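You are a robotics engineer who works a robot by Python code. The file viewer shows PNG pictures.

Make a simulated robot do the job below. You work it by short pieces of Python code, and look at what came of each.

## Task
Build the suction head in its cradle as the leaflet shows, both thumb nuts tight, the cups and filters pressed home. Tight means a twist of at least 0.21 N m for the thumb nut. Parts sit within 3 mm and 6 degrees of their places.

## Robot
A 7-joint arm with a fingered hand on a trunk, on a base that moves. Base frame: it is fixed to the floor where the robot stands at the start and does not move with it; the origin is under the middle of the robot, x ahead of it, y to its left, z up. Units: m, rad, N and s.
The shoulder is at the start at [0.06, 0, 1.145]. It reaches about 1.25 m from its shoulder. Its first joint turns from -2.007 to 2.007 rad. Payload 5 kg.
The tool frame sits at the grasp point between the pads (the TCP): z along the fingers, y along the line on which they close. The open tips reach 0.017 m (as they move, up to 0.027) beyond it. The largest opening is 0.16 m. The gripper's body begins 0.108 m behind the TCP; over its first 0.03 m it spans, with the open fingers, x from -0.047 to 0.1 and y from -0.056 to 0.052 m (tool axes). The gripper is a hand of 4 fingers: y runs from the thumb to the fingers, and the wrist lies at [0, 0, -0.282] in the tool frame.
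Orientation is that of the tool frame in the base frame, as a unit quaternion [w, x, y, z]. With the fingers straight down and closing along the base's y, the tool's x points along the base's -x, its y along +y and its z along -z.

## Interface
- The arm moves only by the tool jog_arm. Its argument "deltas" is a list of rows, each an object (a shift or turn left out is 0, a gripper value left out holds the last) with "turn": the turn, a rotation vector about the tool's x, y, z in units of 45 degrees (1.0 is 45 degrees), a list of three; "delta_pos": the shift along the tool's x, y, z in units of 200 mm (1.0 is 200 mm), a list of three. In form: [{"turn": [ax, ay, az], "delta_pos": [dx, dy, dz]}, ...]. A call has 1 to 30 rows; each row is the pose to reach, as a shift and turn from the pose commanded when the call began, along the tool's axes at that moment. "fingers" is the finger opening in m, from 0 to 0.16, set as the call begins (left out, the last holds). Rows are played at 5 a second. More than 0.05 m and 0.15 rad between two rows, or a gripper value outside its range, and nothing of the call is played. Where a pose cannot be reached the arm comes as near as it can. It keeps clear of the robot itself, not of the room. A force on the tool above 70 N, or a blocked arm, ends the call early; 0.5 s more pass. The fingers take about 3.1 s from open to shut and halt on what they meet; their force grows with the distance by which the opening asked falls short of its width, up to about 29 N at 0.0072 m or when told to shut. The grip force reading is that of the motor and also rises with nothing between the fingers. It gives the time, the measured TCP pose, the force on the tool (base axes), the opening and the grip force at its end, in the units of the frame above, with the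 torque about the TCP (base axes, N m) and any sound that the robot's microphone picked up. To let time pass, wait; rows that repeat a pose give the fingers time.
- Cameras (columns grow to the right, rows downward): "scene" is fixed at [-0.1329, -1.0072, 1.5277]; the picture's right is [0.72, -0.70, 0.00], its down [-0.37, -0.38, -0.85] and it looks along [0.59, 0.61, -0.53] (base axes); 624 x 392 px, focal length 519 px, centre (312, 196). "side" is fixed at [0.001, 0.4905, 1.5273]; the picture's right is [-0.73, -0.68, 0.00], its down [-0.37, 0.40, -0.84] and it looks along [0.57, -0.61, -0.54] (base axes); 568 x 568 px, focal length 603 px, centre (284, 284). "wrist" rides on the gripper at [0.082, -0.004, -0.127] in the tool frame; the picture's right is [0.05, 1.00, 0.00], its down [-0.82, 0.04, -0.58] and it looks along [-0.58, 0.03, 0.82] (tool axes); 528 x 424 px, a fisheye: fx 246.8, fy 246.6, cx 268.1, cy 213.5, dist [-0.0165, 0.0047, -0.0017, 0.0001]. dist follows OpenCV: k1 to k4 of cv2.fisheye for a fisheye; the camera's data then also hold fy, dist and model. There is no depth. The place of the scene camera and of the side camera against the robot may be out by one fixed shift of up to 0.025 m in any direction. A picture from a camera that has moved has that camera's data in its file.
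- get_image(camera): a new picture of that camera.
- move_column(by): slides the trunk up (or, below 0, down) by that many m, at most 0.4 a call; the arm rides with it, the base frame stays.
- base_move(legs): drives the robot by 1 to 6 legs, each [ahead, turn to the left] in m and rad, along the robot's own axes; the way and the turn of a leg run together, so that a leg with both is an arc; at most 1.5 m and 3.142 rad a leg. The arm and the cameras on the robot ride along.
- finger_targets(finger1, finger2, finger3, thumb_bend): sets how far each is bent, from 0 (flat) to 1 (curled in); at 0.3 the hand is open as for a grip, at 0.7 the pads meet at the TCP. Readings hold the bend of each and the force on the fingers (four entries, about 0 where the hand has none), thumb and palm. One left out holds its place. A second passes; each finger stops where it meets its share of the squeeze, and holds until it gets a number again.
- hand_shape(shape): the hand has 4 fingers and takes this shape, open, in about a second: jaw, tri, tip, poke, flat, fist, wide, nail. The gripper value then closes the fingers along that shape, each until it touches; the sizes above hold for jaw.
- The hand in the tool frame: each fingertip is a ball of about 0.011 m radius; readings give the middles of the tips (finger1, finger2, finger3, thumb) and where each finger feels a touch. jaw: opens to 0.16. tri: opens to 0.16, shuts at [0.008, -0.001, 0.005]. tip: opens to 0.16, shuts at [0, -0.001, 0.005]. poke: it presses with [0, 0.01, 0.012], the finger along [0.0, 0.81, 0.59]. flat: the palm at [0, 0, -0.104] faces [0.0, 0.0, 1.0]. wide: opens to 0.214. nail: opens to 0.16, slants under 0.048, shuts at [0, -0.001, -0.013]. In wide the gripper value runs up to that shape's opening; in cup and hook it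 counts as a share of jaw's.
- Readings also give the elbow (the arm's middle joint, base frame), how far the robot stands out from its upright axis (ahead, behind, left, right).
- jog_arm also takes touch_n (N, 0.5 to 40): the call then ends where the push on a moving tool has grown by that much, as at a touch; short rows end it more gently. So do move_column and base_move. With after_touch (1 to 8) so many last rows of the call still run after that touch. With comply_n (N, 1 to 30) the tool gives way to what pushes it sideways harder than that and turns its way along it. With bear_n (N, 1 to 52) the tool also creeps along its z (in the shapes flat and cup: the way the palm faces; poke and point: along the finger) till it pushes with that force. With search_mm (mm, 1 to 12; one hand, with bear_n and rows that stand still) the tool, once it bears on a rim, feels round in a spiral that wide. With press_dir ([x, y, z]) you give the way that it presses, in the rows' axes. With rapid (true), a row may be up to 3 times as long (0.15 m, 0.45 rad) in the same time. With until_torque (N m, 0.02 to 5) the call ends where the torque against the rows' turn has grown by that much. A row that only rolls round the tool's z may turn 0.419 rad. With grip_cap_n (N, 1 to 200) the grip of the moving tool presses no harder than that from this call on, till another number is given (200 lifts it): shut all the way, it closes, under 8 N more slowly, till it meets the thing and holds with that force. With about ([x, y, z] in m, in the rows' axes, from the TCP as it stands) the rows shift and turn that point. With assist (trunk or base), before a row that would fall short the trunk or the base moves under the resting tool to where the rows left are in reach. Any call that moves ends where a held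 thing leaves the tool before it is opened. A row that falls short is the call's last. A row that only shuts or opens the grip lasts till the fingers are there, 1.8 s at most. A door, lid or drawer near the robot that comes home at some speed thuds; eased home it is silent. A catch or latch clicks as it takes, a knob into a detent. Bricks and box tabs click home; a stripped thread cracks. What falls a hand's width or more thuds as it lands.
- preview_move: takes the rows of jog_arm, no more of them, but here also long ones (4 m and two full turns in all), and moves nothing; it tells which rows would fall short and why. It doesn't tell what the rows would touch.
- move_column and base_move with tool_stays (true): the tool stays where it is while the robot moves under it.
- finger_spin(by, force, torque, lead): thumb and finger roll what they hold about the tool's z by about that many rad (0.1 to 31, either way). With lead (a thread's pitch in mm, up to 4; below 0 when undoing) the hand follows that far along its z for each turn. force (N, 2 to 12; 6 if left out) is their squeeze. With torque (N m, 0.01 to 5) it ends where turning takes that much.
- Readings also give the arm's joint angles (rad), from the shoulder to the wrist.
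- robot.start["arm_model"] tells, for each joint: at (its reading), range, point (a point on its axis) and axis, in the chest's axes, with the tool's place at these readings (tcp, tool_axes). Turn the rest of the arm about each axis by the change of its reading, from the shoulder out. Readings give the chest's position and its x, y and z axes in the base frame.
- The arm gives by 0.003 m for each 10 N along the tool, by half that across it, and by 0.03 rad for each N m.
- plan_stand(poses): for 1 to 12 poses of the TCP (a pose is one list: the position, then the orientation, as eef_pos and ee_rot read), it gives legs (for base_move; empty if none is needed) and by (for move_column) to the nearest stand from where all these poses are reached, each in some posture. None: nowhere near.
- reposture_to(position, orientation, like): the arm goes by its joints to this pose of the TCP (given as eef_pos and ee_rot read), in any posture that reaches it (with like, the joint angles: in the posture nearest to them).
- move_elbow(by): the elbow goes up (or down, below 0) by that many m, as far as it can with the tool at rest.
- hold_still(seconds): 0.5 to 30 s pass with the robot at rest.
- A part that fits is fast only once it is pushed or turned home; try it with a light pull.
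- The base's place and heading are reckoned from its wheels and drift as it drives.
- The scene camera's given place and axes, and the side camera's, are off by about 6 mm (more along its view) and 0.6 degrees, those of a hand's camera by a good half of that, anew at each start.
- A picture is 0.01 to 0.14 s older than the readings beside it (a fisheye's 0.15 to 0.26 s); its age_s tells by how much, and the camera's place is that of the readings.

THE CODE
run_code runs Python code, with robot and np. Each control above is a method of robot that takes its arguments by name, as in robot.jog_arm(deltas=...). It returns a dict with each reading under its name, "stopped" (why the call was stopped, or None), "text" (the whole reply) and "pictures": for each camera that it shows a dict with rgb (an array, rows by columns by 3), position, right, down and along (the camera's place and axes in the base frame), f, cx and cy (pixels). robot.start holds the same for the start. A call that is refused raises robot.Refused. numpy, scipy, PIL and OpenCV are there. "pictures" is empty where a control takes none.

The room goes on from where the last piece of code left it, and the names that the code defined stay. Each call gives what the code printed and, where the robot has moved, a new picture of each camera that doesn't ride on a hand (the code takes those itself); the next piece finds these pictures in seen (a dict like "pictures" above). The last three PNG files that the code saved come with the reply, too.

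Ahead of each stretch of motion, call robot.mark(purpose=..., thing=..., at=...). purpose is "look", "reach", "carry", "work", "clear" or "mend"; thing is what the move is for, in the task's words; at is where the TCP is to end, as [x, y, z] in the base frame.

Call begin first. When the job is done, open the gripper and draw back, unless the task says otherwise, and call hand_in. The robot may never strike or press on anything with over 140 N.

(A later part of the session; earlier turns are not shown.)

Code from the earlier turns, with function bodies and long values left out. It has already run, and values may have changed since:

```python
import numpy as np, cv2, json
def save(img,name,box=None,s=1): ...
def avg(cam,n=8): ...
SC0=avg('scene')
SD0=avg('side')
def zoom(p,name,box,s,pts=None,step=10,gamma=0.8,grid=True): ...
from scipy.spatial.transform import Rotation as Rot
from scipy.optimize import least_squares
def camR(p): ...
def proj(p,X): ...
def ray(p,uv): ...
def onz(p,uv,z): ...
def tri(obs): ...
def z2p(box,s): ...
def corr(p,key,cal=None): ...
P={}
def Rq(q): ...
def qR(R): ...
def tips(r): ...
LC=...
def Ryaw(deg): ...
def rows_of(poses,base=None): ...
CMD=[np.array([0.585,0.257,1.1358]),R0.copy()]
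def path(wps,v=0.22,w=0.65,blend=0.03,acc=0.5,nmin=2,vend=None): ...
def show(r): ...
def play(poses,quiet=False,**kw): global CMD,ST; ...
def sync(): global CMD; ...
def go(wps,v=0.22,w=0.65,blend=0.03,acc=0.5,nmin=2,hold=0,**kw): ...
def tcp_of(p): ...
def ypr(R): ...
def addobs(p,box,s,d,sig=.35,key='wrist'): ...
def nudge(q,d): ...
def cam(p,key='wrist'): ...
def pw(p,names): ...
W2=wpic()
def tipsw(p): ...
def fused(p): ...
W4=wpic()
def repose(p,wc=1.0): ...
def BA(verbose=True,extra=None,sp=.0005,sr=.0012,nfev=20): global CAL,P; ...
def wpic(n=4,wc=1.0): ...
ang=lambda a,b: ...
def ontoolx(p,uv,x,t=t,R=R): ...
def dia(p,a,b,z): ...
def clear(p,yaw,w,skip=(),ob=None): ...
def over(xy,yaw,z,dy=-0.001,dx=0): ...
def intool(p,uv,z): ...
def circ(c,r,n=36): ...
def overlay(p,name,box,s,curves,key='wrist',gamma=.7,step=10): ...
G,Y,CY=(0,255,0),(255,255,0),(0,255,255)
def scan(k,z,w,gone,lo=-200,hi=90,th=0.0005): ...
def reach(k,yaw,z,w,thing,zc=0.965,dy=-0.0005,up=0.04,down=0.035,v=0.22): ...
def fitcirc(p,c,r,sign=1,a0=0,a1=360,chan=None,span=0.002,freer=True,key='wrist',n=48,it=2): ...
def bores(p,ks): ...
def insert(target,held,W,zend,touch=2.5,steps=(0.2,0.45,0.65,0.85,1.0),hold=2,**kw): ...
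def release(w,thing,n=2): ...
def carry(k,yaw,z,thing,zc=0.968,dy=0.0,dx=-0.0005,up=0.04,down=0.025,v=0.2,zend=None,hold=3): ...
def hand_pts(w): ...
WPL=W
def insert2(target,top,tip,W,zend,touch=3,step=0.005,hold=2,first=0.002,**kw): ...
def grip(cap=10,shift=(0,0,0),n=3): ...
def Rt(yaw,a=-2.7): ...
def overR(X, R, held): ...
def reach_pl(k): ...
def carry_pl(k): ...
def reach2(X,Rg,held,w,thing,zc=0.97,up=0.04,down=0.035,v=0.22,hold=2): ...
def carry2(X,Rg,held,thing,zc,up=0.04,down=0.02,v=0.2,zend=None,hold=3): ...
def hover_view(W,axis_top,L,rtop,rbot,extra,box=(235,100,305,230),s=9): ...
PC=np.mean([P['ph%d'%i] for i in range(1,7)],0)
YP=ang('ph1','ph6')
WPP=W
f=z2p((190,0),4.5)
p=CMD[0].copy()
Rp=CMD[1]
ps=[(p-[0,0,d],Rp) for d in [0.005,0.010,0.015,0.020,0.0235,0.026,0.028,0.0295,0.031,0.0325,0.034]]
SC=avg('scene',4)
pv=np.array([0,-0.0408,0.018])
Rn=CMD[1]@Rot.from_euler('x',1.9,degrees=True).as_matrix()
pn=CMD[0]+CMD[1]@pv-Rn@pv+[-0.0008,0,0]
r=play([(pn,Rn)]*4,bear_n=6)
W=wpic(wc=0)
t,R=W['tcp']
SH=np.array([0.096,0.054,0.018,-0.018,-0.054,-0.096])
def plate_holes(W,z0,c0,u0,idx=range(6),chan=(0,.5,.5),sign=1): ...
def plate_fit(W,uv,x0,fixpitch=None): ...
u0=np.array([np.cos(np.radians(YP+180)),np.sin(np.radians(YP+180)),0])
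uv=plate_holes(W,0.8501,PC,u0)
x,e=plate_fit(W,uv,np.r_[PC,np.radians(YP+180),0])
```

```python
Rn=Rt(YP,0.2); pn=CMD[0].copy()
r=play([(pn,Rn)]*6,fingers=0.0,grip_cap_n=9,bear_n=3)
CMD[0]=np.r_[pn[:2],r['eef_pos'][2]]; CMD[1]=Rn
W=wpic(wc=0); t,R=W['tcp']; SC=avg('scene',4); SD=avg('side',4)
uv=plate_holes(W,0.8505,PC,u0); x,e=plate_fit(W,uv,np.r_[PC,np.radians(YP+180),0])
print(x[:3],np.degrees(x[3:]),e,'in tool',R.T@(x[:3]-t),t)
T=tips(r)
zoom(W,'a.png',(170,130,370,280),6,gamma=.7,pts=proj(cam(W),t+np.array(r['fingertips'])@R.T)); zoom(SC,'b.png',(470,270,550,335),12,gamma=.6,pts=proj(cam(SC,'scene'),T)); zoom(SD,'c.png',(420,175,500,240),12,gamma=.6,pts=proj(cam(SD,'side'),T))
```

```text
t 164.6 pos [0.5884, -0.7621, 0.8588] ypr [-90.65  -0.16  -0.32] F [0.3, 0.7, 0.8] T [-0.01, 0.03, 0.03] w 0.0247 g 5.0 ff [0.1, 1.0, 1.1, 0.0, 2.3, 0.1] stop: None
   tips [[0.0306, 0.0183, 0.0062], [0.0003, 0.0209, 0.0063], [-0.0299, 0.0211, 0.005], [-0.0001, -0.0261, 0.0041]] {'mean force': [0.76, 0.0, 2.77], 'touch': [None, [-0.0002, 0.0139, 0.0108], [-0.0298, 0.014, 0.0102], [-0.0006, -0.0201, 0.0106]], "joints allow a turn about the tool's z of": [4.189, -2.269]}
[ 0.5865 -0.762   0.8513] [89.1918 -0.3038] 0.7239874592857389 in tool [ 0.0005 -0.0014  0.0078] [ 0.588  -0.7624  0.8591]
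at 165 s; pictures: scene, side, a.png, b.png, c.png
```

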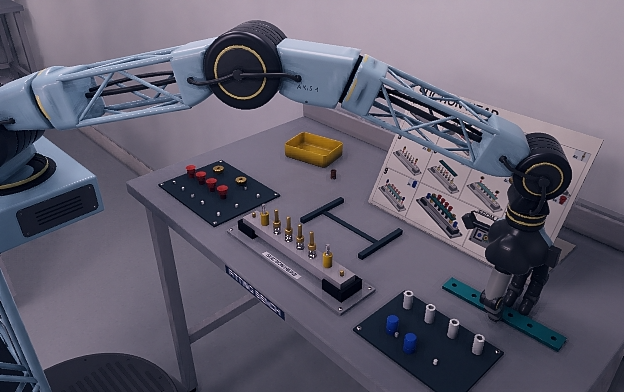

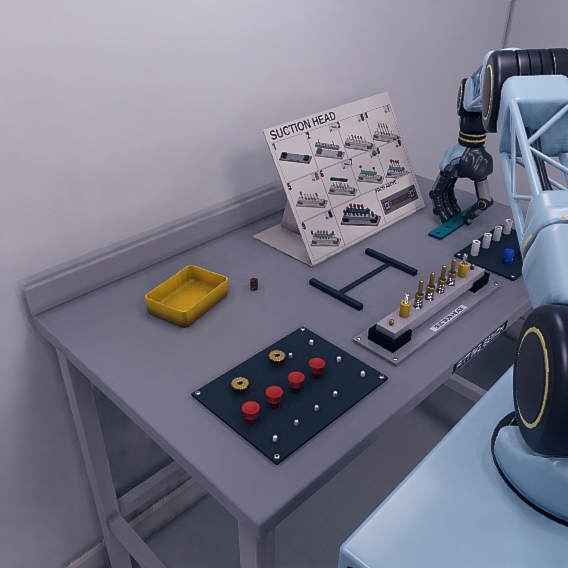

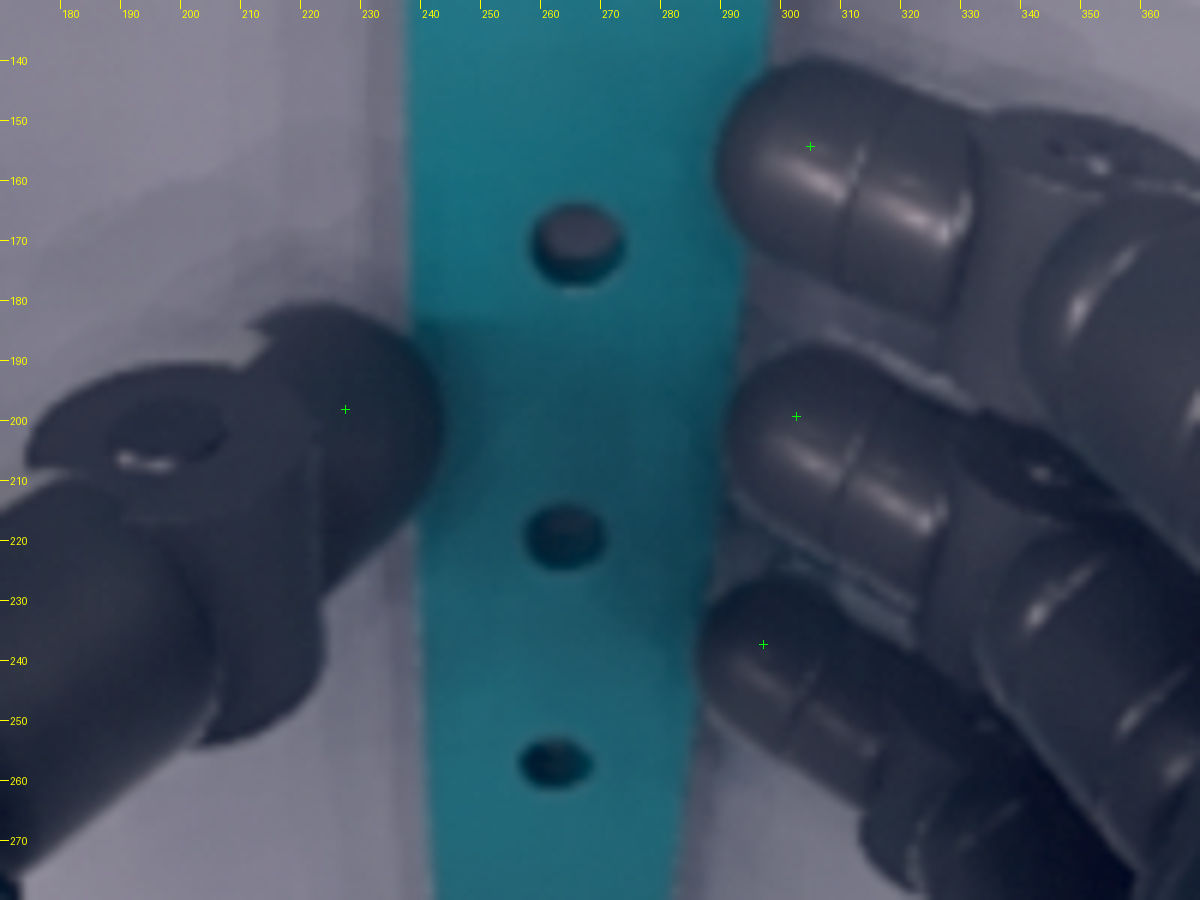

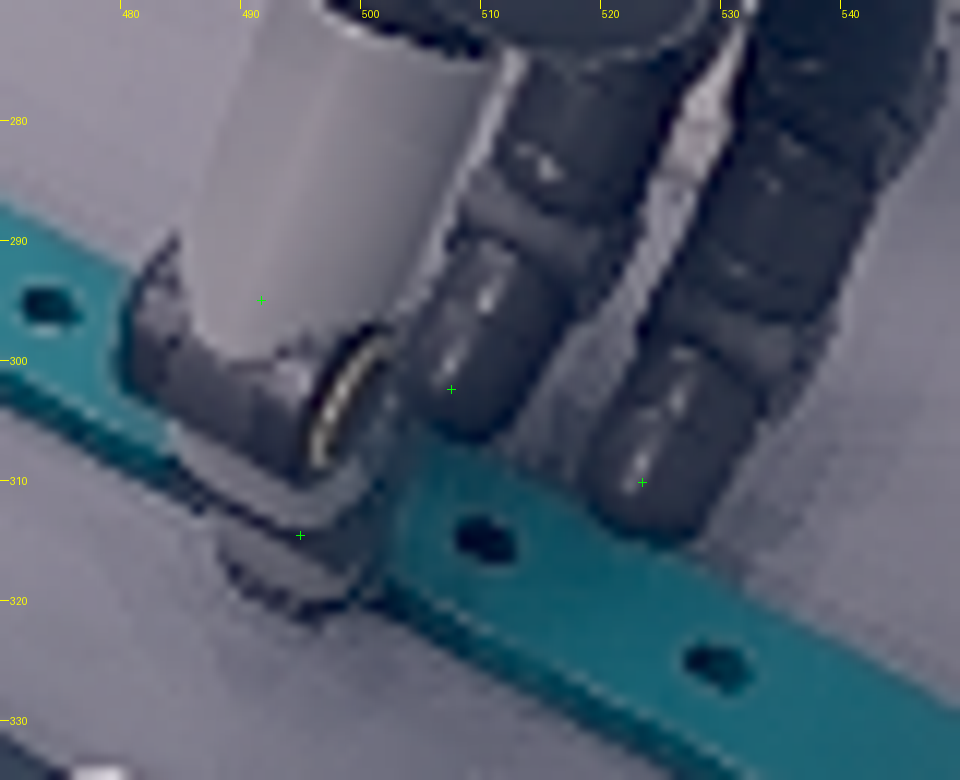

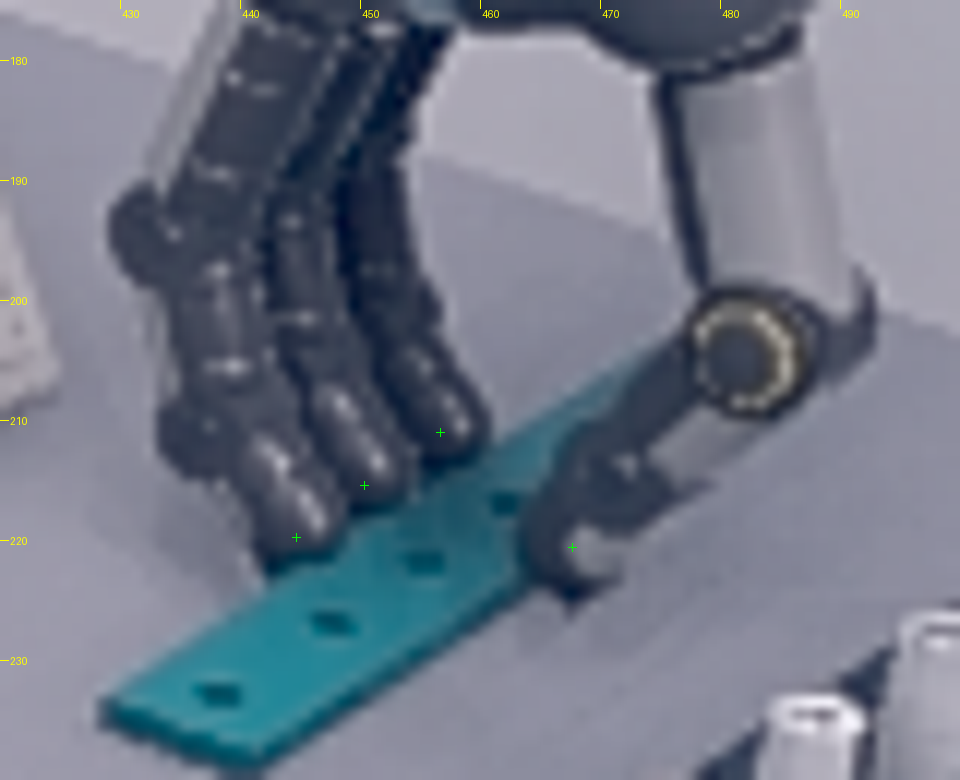

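```python
sc,sd=cam(SC0,'scene'),cam(SD0,'side')
for k,(u,v) in LC.items(): print(k,tri([(sc,u),(sd,v)])[0])
print('BR by wrist',onz(cam(W2),(294.2,333),0.8445),'BL',onz(cam(W2),(200+1018/7,815/7),0.8445),onz(cam(W4),(130+868/3.5,459/3.5),0.8445))
zoom(W,'a.png',(0,0,528,424),2.5,step=50,gamma=.7)
print(P['rs_LB'],onz(cam(WPL),z2p((130,0),3.5)(543,953),0.8475),onz(cam(WPL),z2p((130,0),3.5)(617,412),0.8475))
```

```text
TL [ 0.8538 -0.3604  1.1075]
TR [ 0.8385 -0.7782  1.1075]
BR [ 0.6882 -0.7729  0.8477]
BL [ 0.7058 -0.3536  0.846 ]
BR by wrist [ 0.6889 -0.781   0.8445] BL [ 0.7045 -0.3545  0.8445] [ 0.7054 -0.3538  0.8445]
[ 0.5007 -0.6127  0.8488] [ 0.5009 -0.8109  0.8475] [ 0.5083 -0.6051  0.8475]
at 165 s; pictures: a.png
```

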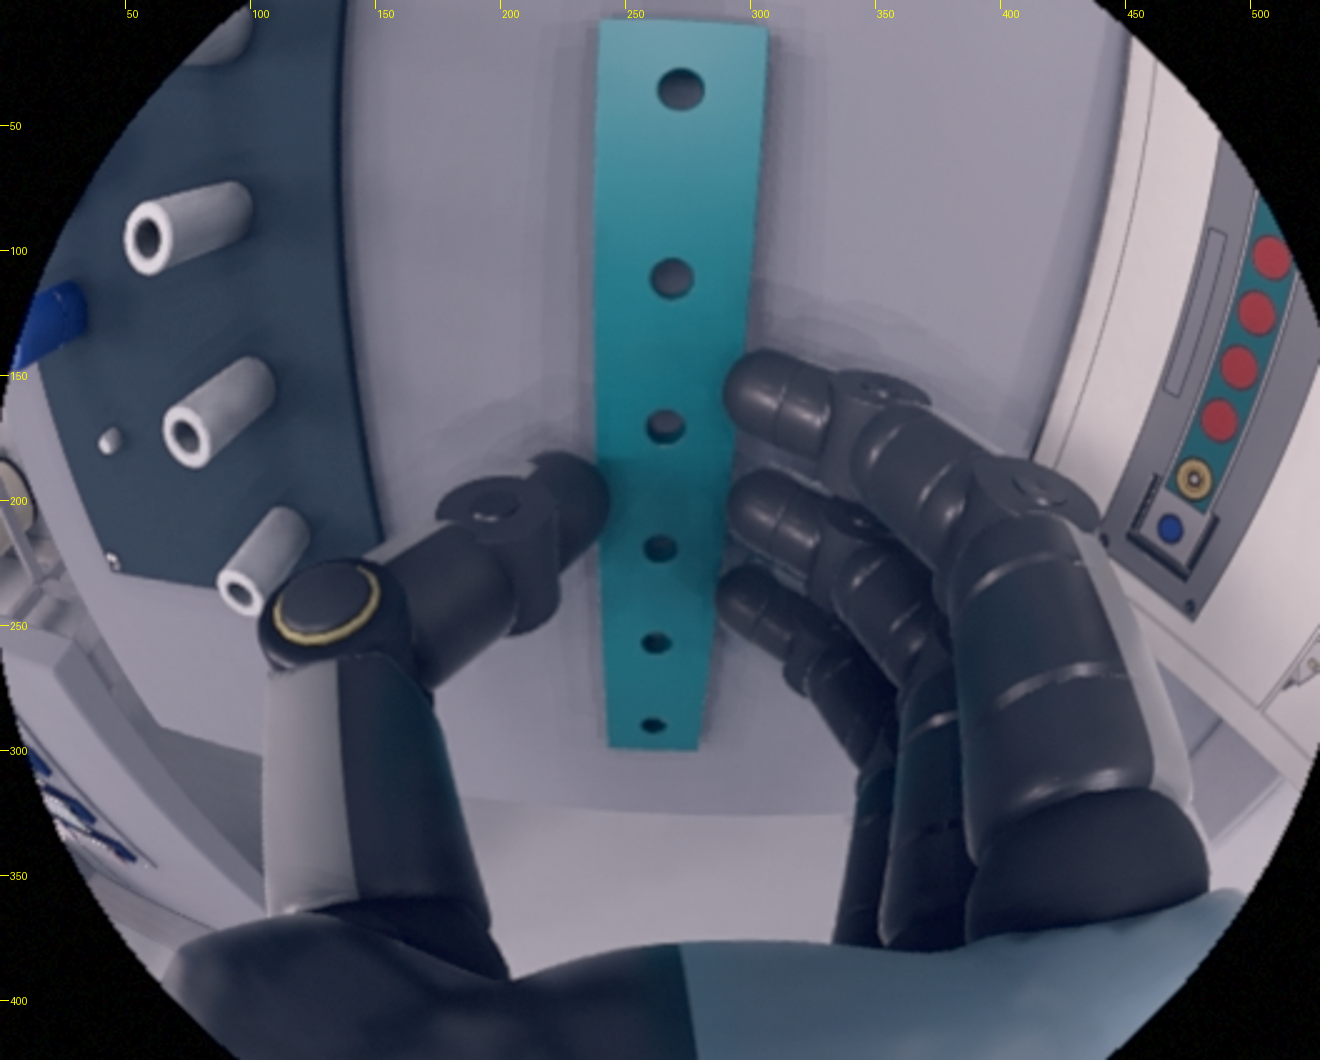

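```python
p=CMD[0].copy(); Rp=CMD[1]; tgt=p+[0.550-0.5865,-0.7553+0.762,0]
robot.mark(purpose='work',thing='plate (slide it clear of the leaflet)',at=tgt.tolist())
ps=path([(tgt,Rp)],v=0.04,acc=0.1)
r=play(ps+[ps[-1]]*2,bear_n=3)
CMD[0]=np.r_[tgt[:2],r['eef_pos'][2]]; CMD[1]=Rp
W=wpic(wc=0); t,R=W['tcp']
zoom(W,'a.png',(130,0,400,320),3.5,step=20,gamma=.7)
```

```text
t 166.6 pos [0.5515, -0.756, 0.8628] ypr [-90.73  -0.    -0.16] F [1.6, 0.3, 4.8] T [0.06, 0.02, 0.0] w 0.0171 g 9.2 ff [3.1, 1.2, 1.7, 0.1, 3.8, 0.0] stop: None
   tips [[0.0296, 0.016, 0.0064], [-0.0001, 0.0162, 0.006], [-0.0297, 0.0161, 0.0053], [-0.0006, -0.0171, 0.0016]] {'mean force': [1.7, -0.47, 4.49], 'touch': [[0.0302, 0.0127, 0.0152], [-0.0006, 0.0126, 0.0158], [-0.0312, 0.0136, 0.0159], [-0.0003, -0.0204, 0.0162]], "joints allow a turn about the tool's z of": [4.363, -2.269]}
at 167 s; pictures: scene, side, a.png
```

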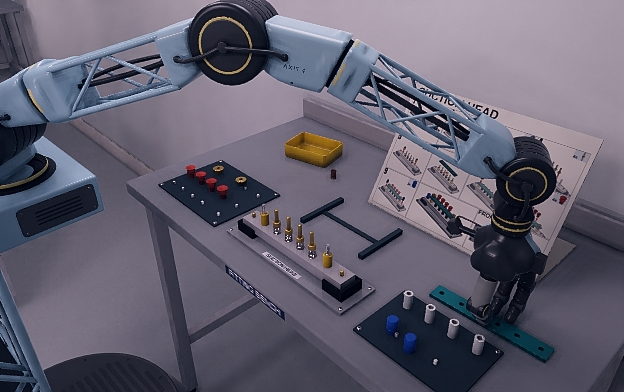

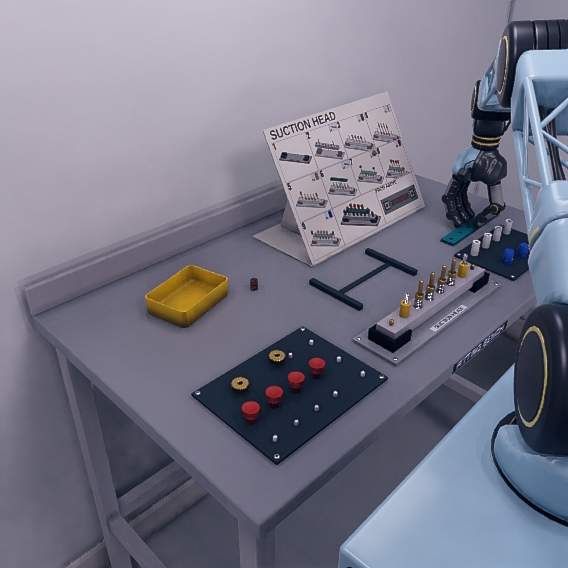

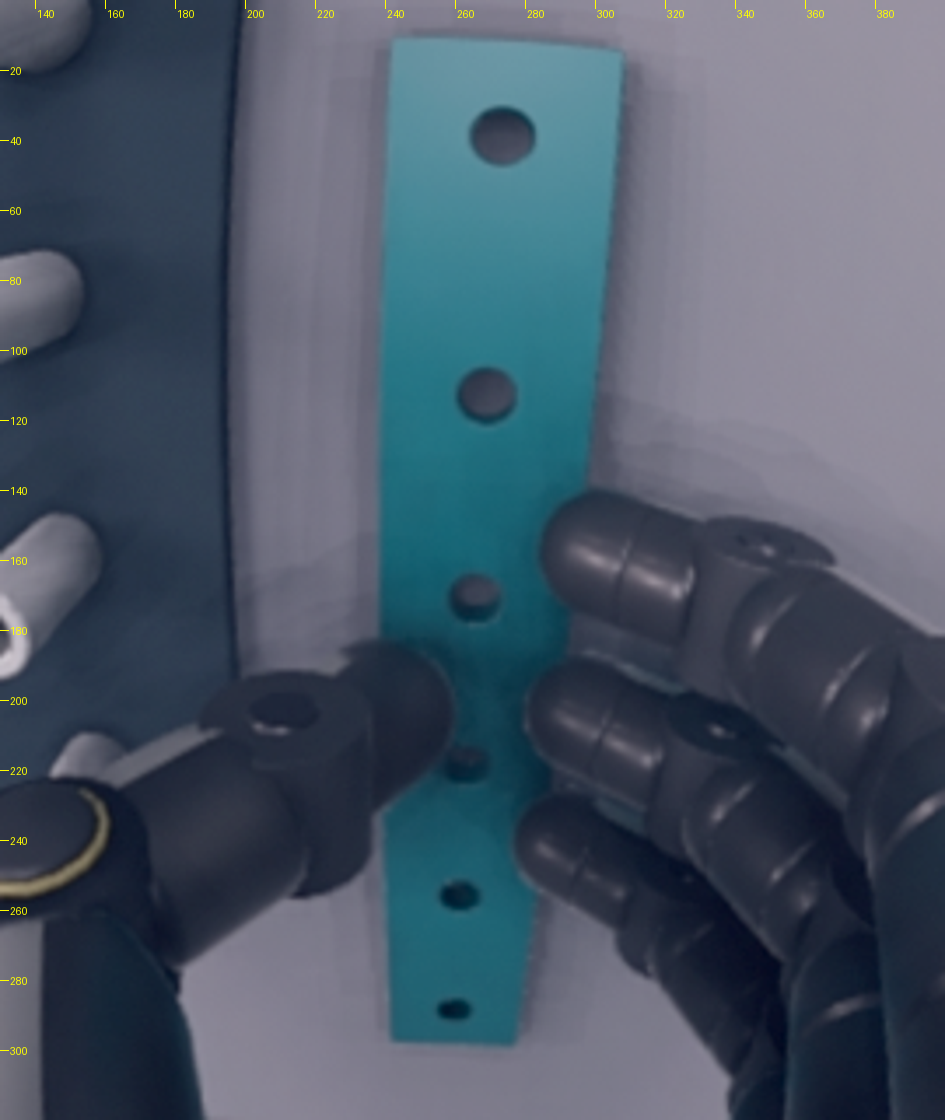

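```python
p=CMD[0].copy()
robot.mark(purpose='clear',thing='plate',at=(p+[0,0,0.05]).tolist())
r=play([(p,CMD[1])]*2,fingers=0.045,quiet=True)
r=go([(p+[0,0,0.05],Rt(YP,0))],v=0.12,hold=1)
robot.mark(purpose='reach',thing='plate',at=[p[0],p[1],0.85])
r=robot.hand_shape(shape='nail'); ST=r; show(r); print(r['text'])
W=wpic(); t,R=W['tcp']
PC2=np.array([0.549,-0.7553,0.8501])
for it in range(2):
    uv=plate_holes(W,0.8501,PC2,u0,idx=range(6)); x,e=plate_fit(W,uv,np.r_[PC2,np.radians(YP+180),0],fixpitch=0)
    print(x[:3],np.degrees(x[3:]),e); PC2=x[:3].copy(); u0=np.array([np.cos(x[3]),np.sin(x[3]),0])
overlay(W,'a.png',(200,0,330,290),4,[(circ(PC2+s*u0,.0047,20),G) for s in SH])
```

```text
t 169.9 pos [0.551, -0.7547, 0.9113] ypr [-90.73  -0.08  -0.24] F [0.7, 0.1, 0.5] T [-0.02, -0.01, -0.02] w 0.0445 g 0.1 ff [0.1, 0.0, 0.0, 0.0, 0.1, 0.0] stop: None
   tips [[0.0297, 0.0338, 0.0066], [0.0004, 0.0336, 0.0059], [-0.0301, 0.0329, 0.0065], [0.0, -0.0345, 0.0038]] {"joints allow a turn about the tool's z of": [4.363, -2.269]}
t 170.8 pos [0.551, -0.7545, 0.9117] ypr [-90.73   0.08  -0.24] F [-0.1, 0.5, 0.6] T [0.01, 0.06, -0.01] w 0.1598 g 0.1 ff [0.0, 0.0, 0.1, 0.0, 0.0, 0.0] stop: None
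   tips [[0.0293, 0.1212, -0.0116], [0.0005, 0.0903, 0.0064], [-0.0293, 0.1215, -0.011], [0.0004, -0.0911, 0.0053]] {}
t: 170.8
eef_pos: [0.551, -0.7545, 0.9117]
ee_rot: [-0.002, 0.712, 0.703, -0.001]
contact_force: [-0.1, 0.5, 0.6]
torque: [0.01, 0.06, -0.01]
gripper_width: 0.1598
gripper_force: 0.1
shape: nail
bend: [0.05, 0.3, 0.05, 0.3]
finger forces: [0.0, 0.0, 0.1, 0.0, 0.0, 0.0]
fingertips: [[0.0293, 0.1212, -0.0116], [0.0005, 0.0903, 0.0064], [-0.0293, 0.1215, -0.011], [0.0004, -0.0911, 0.0053]]
joint angles: [0.96, 1.086, -0.077, 0.902, 0.068, 1.155, -1.011]
elbow: [0.324, -0.3808, 1.3394]
trunk travel left (down, up): [-0.5, 0.49]
robot x, y, heading: [-0.0015, 0.0008, -0.001]
stands out: [0.687, 0.31, 0.35, 0.817]
chest position: [0.0007, -0.0007, 1.1445]
chest axes: [[1.0, 0.0, -0.0001], [0.0, 1.0, 0.0003], [0.0001, -0.0003, 1.0]]
[ 0.549  -0.7553  0.8501] [89.4678  0.    ] 7.882763899050774e-15
[ 0.549  -0.7553  0.8501] [89.4678  0.    ] 7.882763899050774e-15
at 171 s; pictures: scene, side, a.png
```

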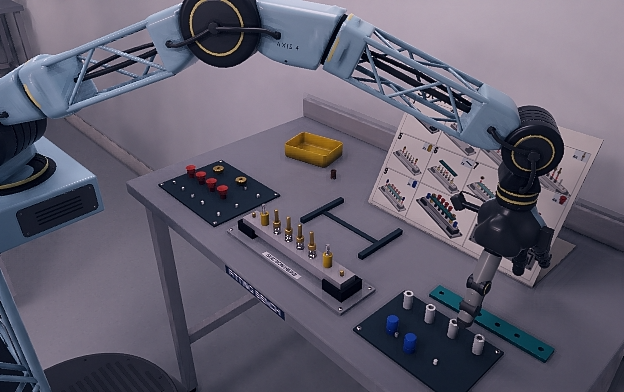

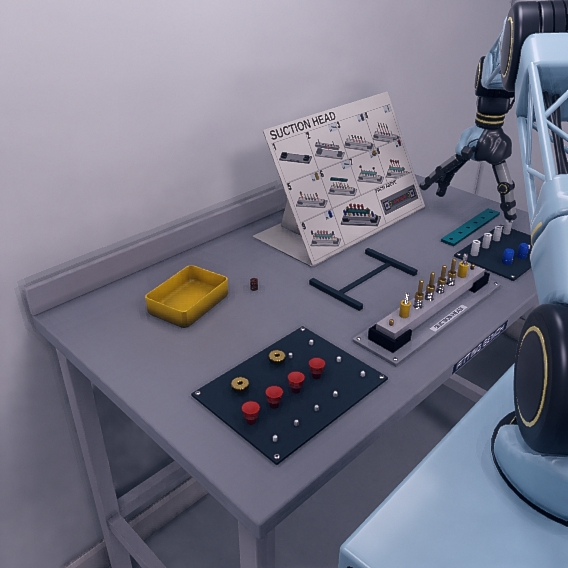

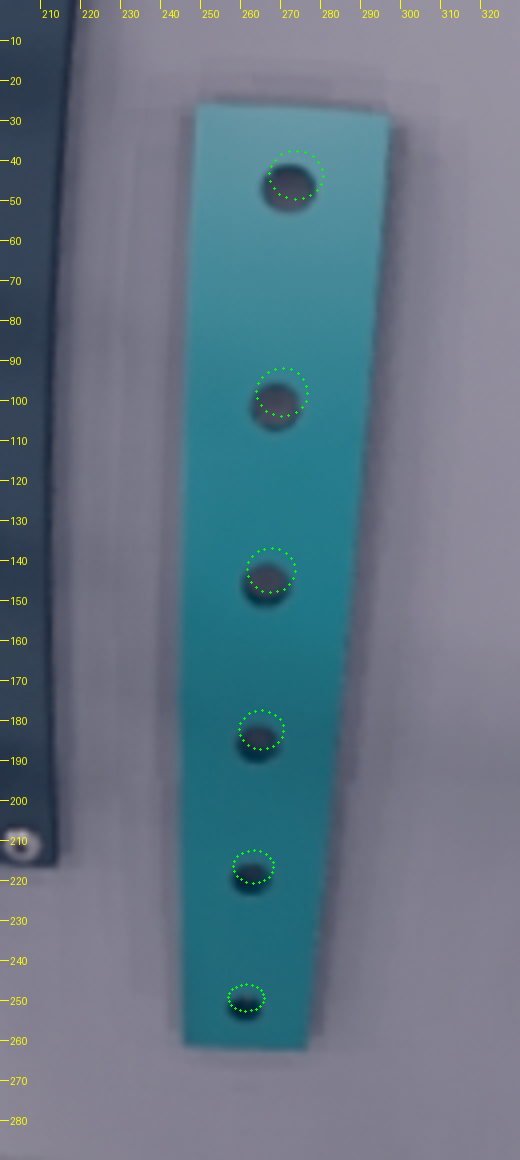

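```python
PC2=np.array([0.548,-0.758,0.8501])
for it in range(2):
    uv=plate_holes(W,0.8501,PC2,u0,idx=range(6)); x,e=plate_fit(W,uv,np.r_[PC2,np.radians(YP+180),0],fixpitch=0)
    print(x[:3],np.degrees(x[3:]),e); PC2=x[:3].copy(); u0=np.array([np.cos(x[3]),np.sin(x[3]),0])
YP=np.degrees(x[3])-180; Rg=Rt(YP+0.15,0); g=overR(np.r_[PC2[:2],0.888],Rg,[0,-0.001,0])
robot.mark(purpose='reach',thing='plate',at=[g[0],g[1],0.848])
p=CMD[0].copy()
ps=[(p+(g-p)*f,Rg) for f in [0,0.02,0.05,0.1,0.2,0.35,0.5,0.65,0.8,0.92,1,1,1,1]]
r=play(ps,fingers=0.046,grip_cap_n=5)
W=wpic(); t,R=W['tcp']; SC=avg('scene',4); SD=avg('side',4); T=tips(r)
zoom(W,'a.png',(90,100,450,330),3.5,gamma=.7,step=20); zoom(SC,'b.png',(430,230,560,345),9,gamma=.6,pts=proj(cam(SC,'scene'),T)); zoom(SD,'c.png',(415,150,530,255),10,gamma=.6,pts=proj(cam(SD,'side'),T))
```

```text
[ 0.5483 -0.7581  0.8513] [89.7857  0.0002] 0.0643111900439458
[ 0.5483 -0.7581  0.8513] [89.7841  0.0002] 0.06878357992248887
t 174.2 pos [0.5481, -0.7575, 0.8864] ypr [-90.16  -0.08  -0.24] F [-0.5, 0.3, 0.0] T [0.02, -0.03, 0.01] w 0.0468 g 0.2 ff [0.0, 0.0, 0.0, 0.0, 0.0, 0.1] stop: None
   tips [[0.0299, 0.1248, -0.0146], [0.0008, 0.0329, -0.011], [-0.0297, 0.1234, -0.0134], [-0.0004, -0.0362, -0.0142]] {'mean force': [0.1, 0.21, 0.02], "joints allow a turn about the tool's z of": [4.363, -2.269]}
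at 174 s; pictures: scene, side, a.png, b.png, c.png
```

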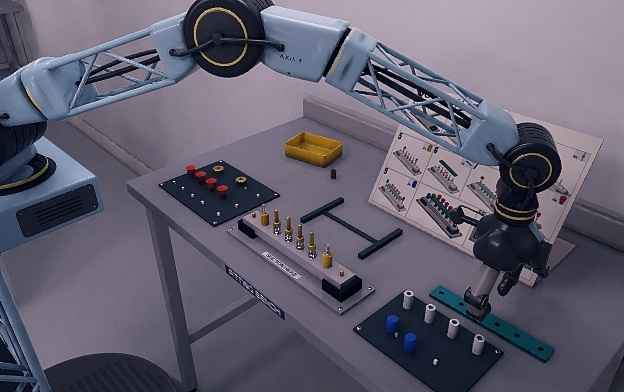

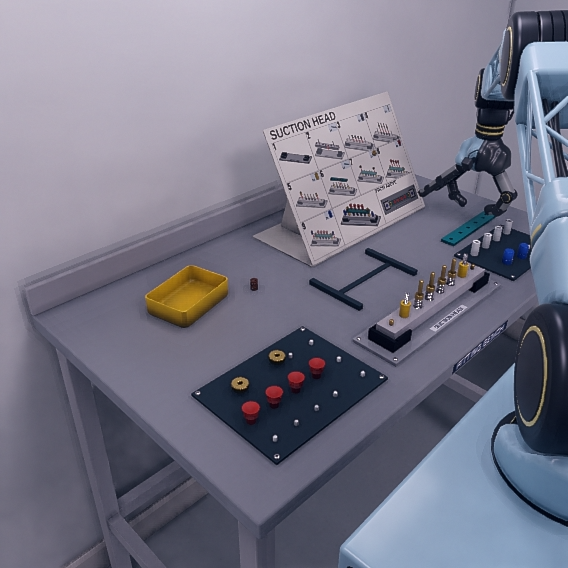

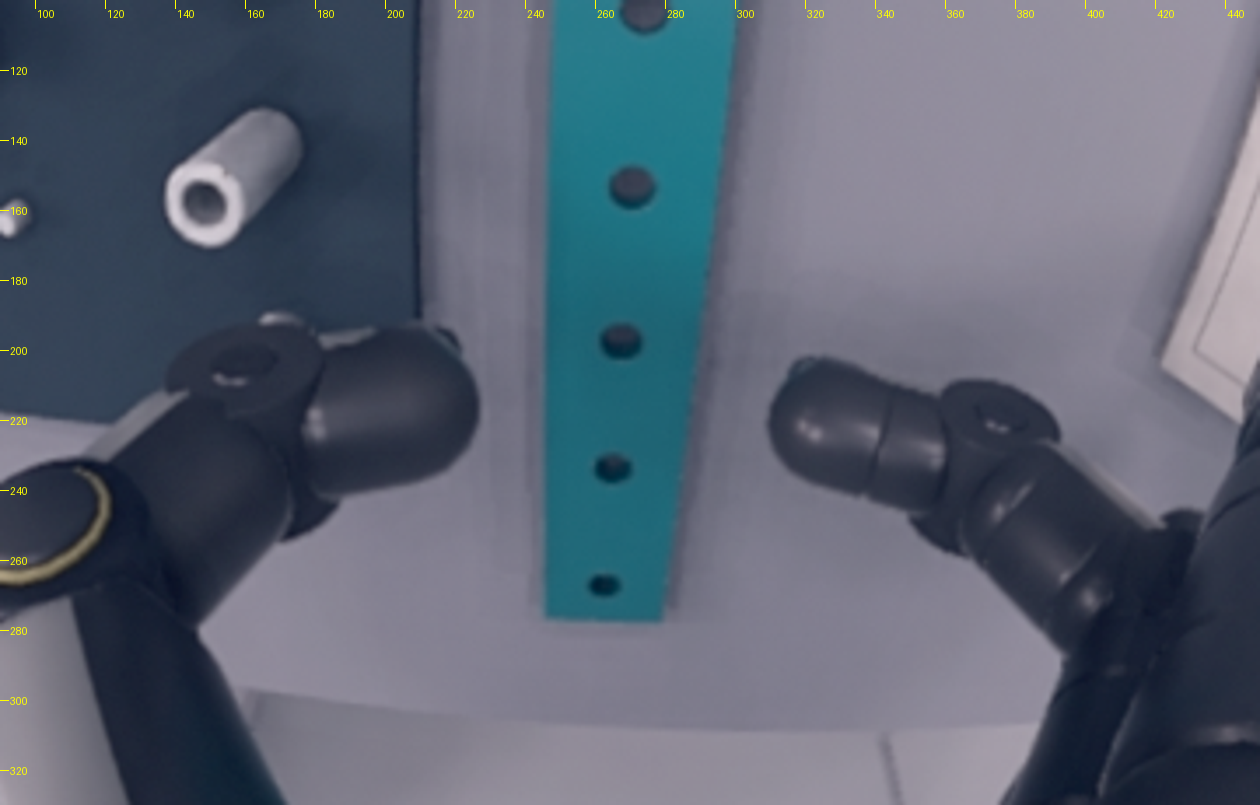

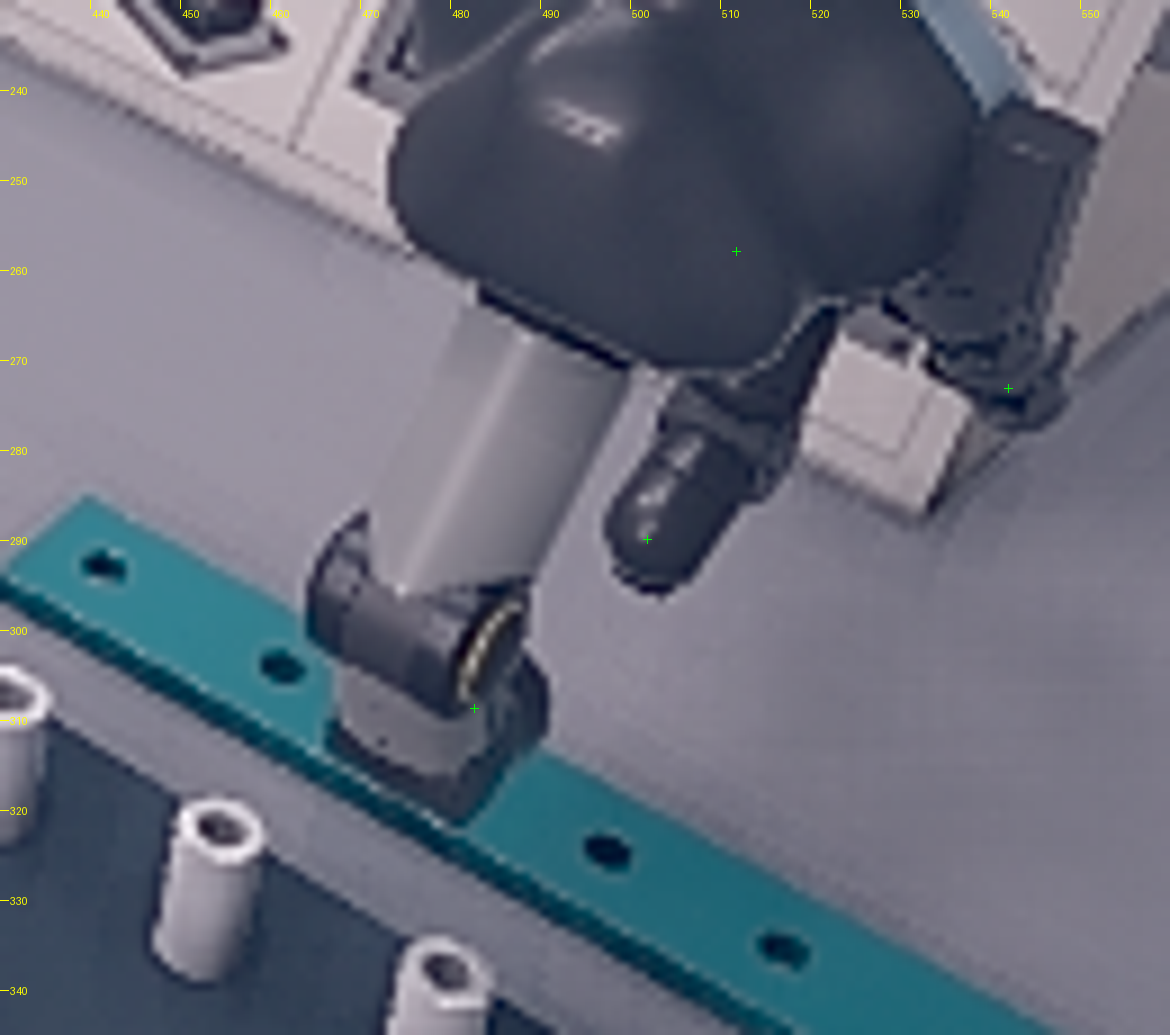

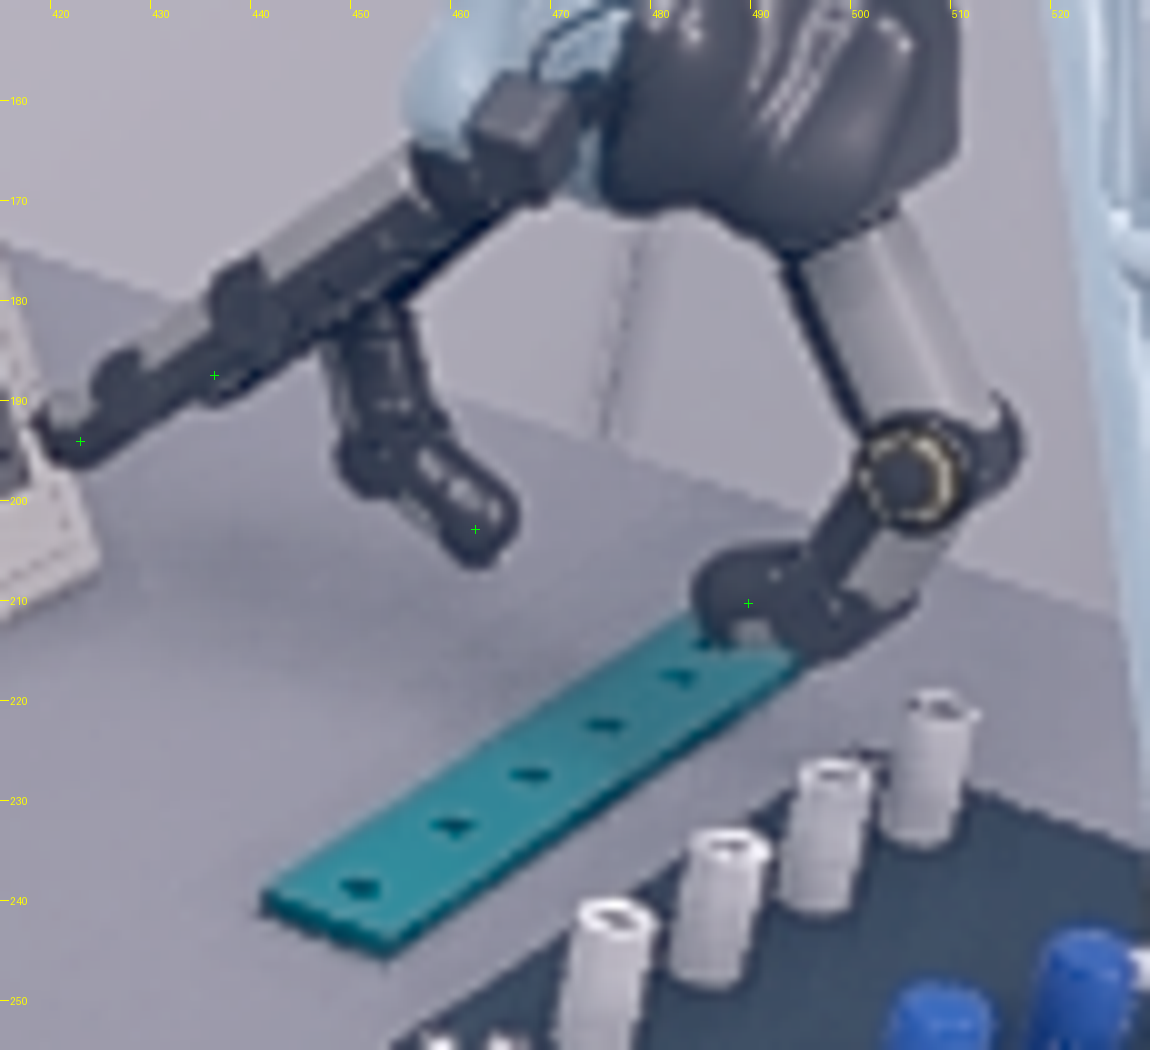

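```python
def ontoolx(p,uv,x,W):
    t,R=W['tcp']; o=R.T@(p['position']-t); d=R.T@ray(p,uv); return o+d*(x-o[0])/d[0]
gw=z2p((90,100),3.5); gs=z2p((415,150),10); gc=z2p((430,230),9)
print('MCP',ontoolx(cam(W),gw(35,520),0.014,W),ontoolx(cam(SD,'side'),gs(908,478),0.014,W),R.T@(tri([(cam(W),gw(35,520)),(cam(SD,'side'),gs(908,478))])[0]-t),ontoolx(cam(SC,'scene'),gc(488,650),-0.014,W))
print('IP',ontoolx(cam(W),gw(243,367),0.013,W),'nail corner',ontoolx(cam(W),gw(455,333),0.008,W),'finger nail',ontoolx(cam(W),gw(793,366),0.007,W))
print('DIP',ontoolx(cam(W),gw(1000,415),0.011,W))
print('holders',onz(cam(W),gw(204,204),0.880),P['pl3'],P['pl4'],t)
```

```text
MCP [ 0.014  -0.0736 -0.0624] [ 0.014  -0.073  -0.0613] [ 0.0143 -0.0734 -0.062 ] [-0.014  -0.0711 -0.0595]
IP [ 0.013  -0.0576 -0.026 ] nail corner [ 0.008  -0.0288 -0.006 ] finger nail [ 0.007   0.026  -0.0095]
DIP [ 0.011   0.0557 -0.0263]
holders [ 0.4715 -0.7322  0.88  ] [ 0.4724 -0.7315  0.9184] [ 0.4706 -0.779   0.9184] [ 0.5484 -0.7573  0.8873]
at 174 s; pictures: none, as the robot has not moved
```

```python
p=CMD[0]+[0.0003,-0.0003,0]; Rp=CMD[1]
ps=[(p-[0,0,d],Rp) for d in [0.005,0.010,0.015,0.020,0.025,0.030,0.035,0.039,0.042,0.044,0.0455,0.047,0.0485,0.05,0.0515]]
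r=play(ps,touch_n=3)
if r['stopped']: CMD[0]=np.r_[p[:2],r['eef_pos'][2]]; CMD[1]=Rp
W=wpic(wc=0); SC=avg('scene',4)
zoom(W,'a.png',(150,130,390,300),5,gamma=.7); zoom(SC,'b.png',(440,260,560,350),9,gamma=.6)
```

```text
t 177.5 pos [0.5502, -0.76, 0.8419] ypr [-90.16  -0.08  -0.41] F [1.1, 0.5, 1.8] T [0.03, 0.08, 0.0] w 0.0471 g 0.0 ff [0.0, 0.0, 0.0, 0.0, 1.8, 0.1] stop: stopped in row 14: the force on the tool changed by as much as was asked; the commanded pose now lies on the row's line, as far along as the tool got
   tips [[0.0299, 0.1248, -0.0146], [0.0, 0.0337, -0.0112], [-0.0297, 0.1234, -0.0134], [0.0, -0.0343, -0.0137]] {'touch': [None, None, None, [-0.0003, -0.0455, -0.0042]], "joints allow a turn about the tool's z of": [4.363, -2.269], 'stopped in row 14': "the force on the tool changed by as much as was asked; the commanded pose now lies on the row's line, as far along as the tool got"}
at 177 s; pictures: scene, side, a.png, b.png
```

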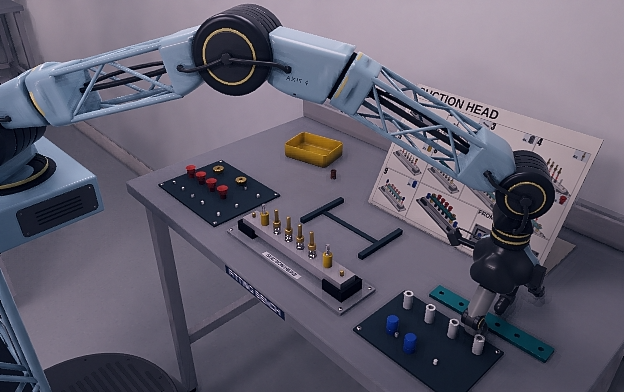

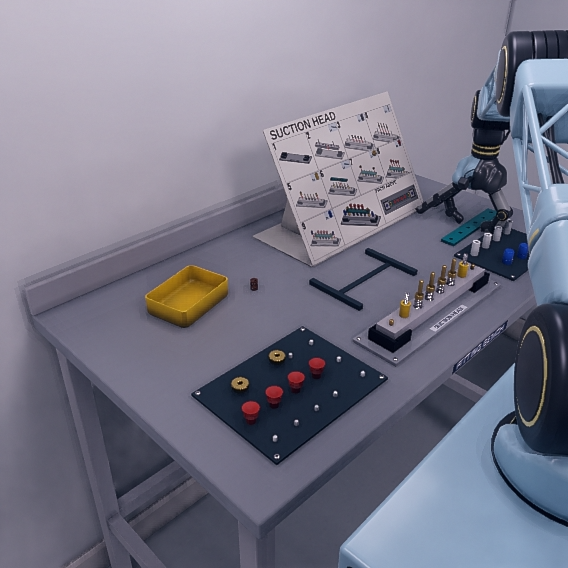

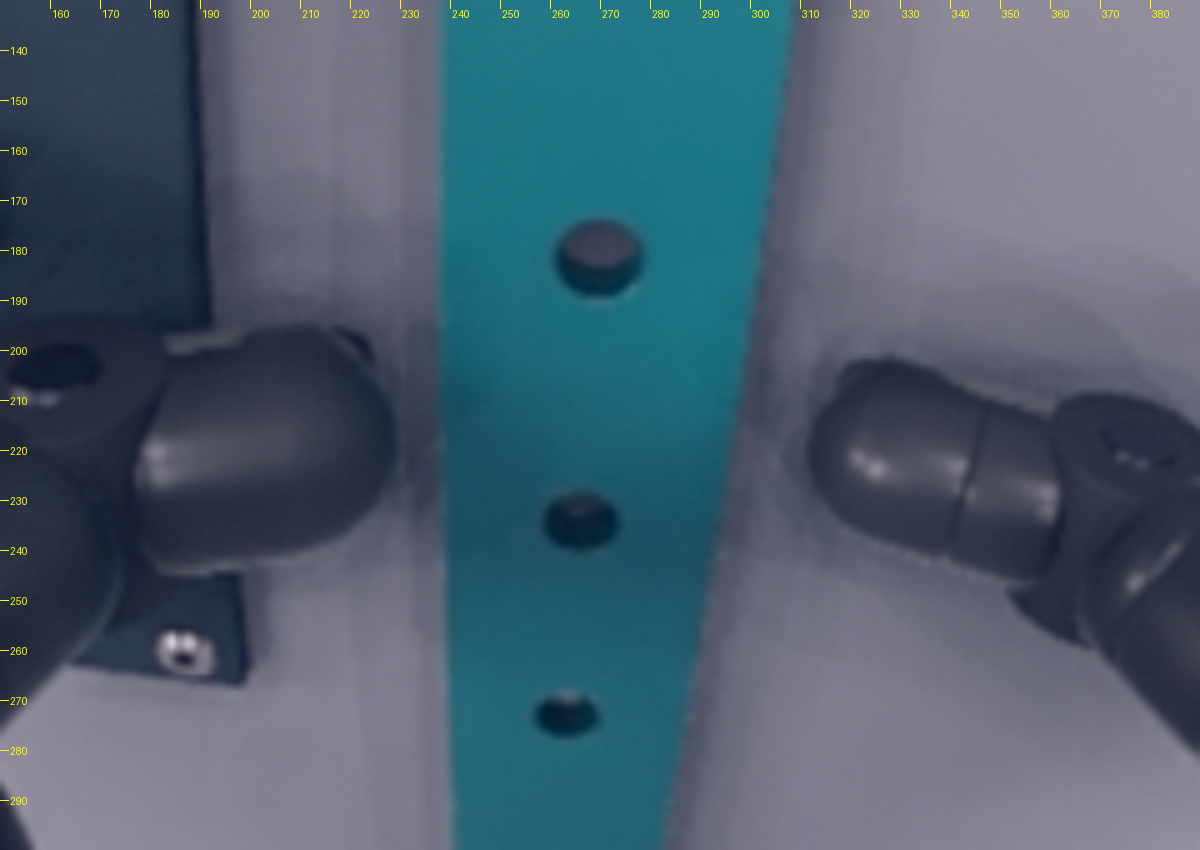

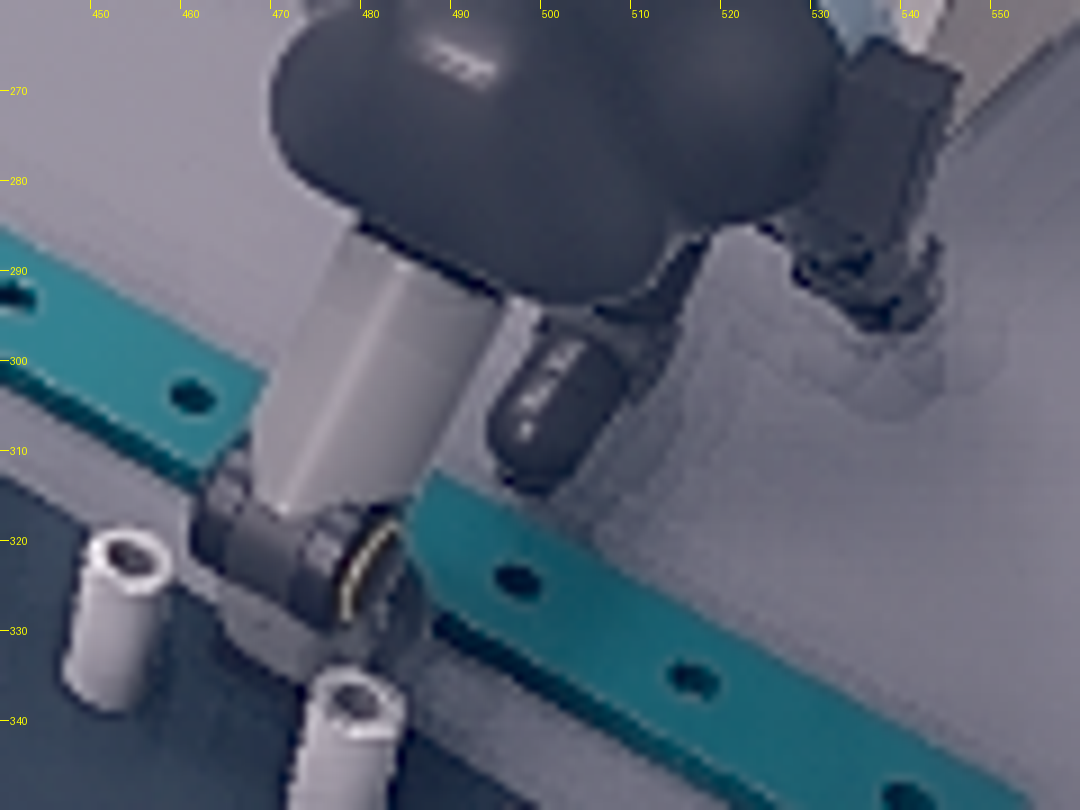

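```python
pn=CMD[0].copy(); Rn=CMD[1]
robot.mark(purpose='work',thing='plate (pinch with the nails)',at=[pn[0],pn[1],0.840])
r=play([(pn,Rn)]*5,fingers=0.039,bear_n=3)
CMD[0]=np.r_[pn[:2],r['eef_pos'][2]]; CMD[1]=Rn
W=wpic(wc=0); zoom(W,'a.png',(150,130,390,300),5,gamma=.7)
```

```text
t 178.8 pos [0.5486, -0.7593, 0.841] ypr [-90.16  -0.08  -0.57] F [-1.1, 0.5, 3.0] T [-0.02, 0.17, 0.01] w 0.0379 g 0.0 ff [0.0, 0.0, 0.0, 0.0, 3.1, 0.0] stop: None
   tips [[0.0299, 0.1248, -0.0146], [0.0, 0.0298, -0.0117], [-0.0306, 0.1251, -0.015], [-0.0007, -0.0299, -0.0143]] {'mean force': [-0.09, 0.11, 1.7], 'touch': [None, None, None, [-0.0002, -0.0453, -0.0055]], "joints allow a turn about the tool's z of": [4.363, -2.269]}
at 179 s; pictures: scene, side, a.png
```

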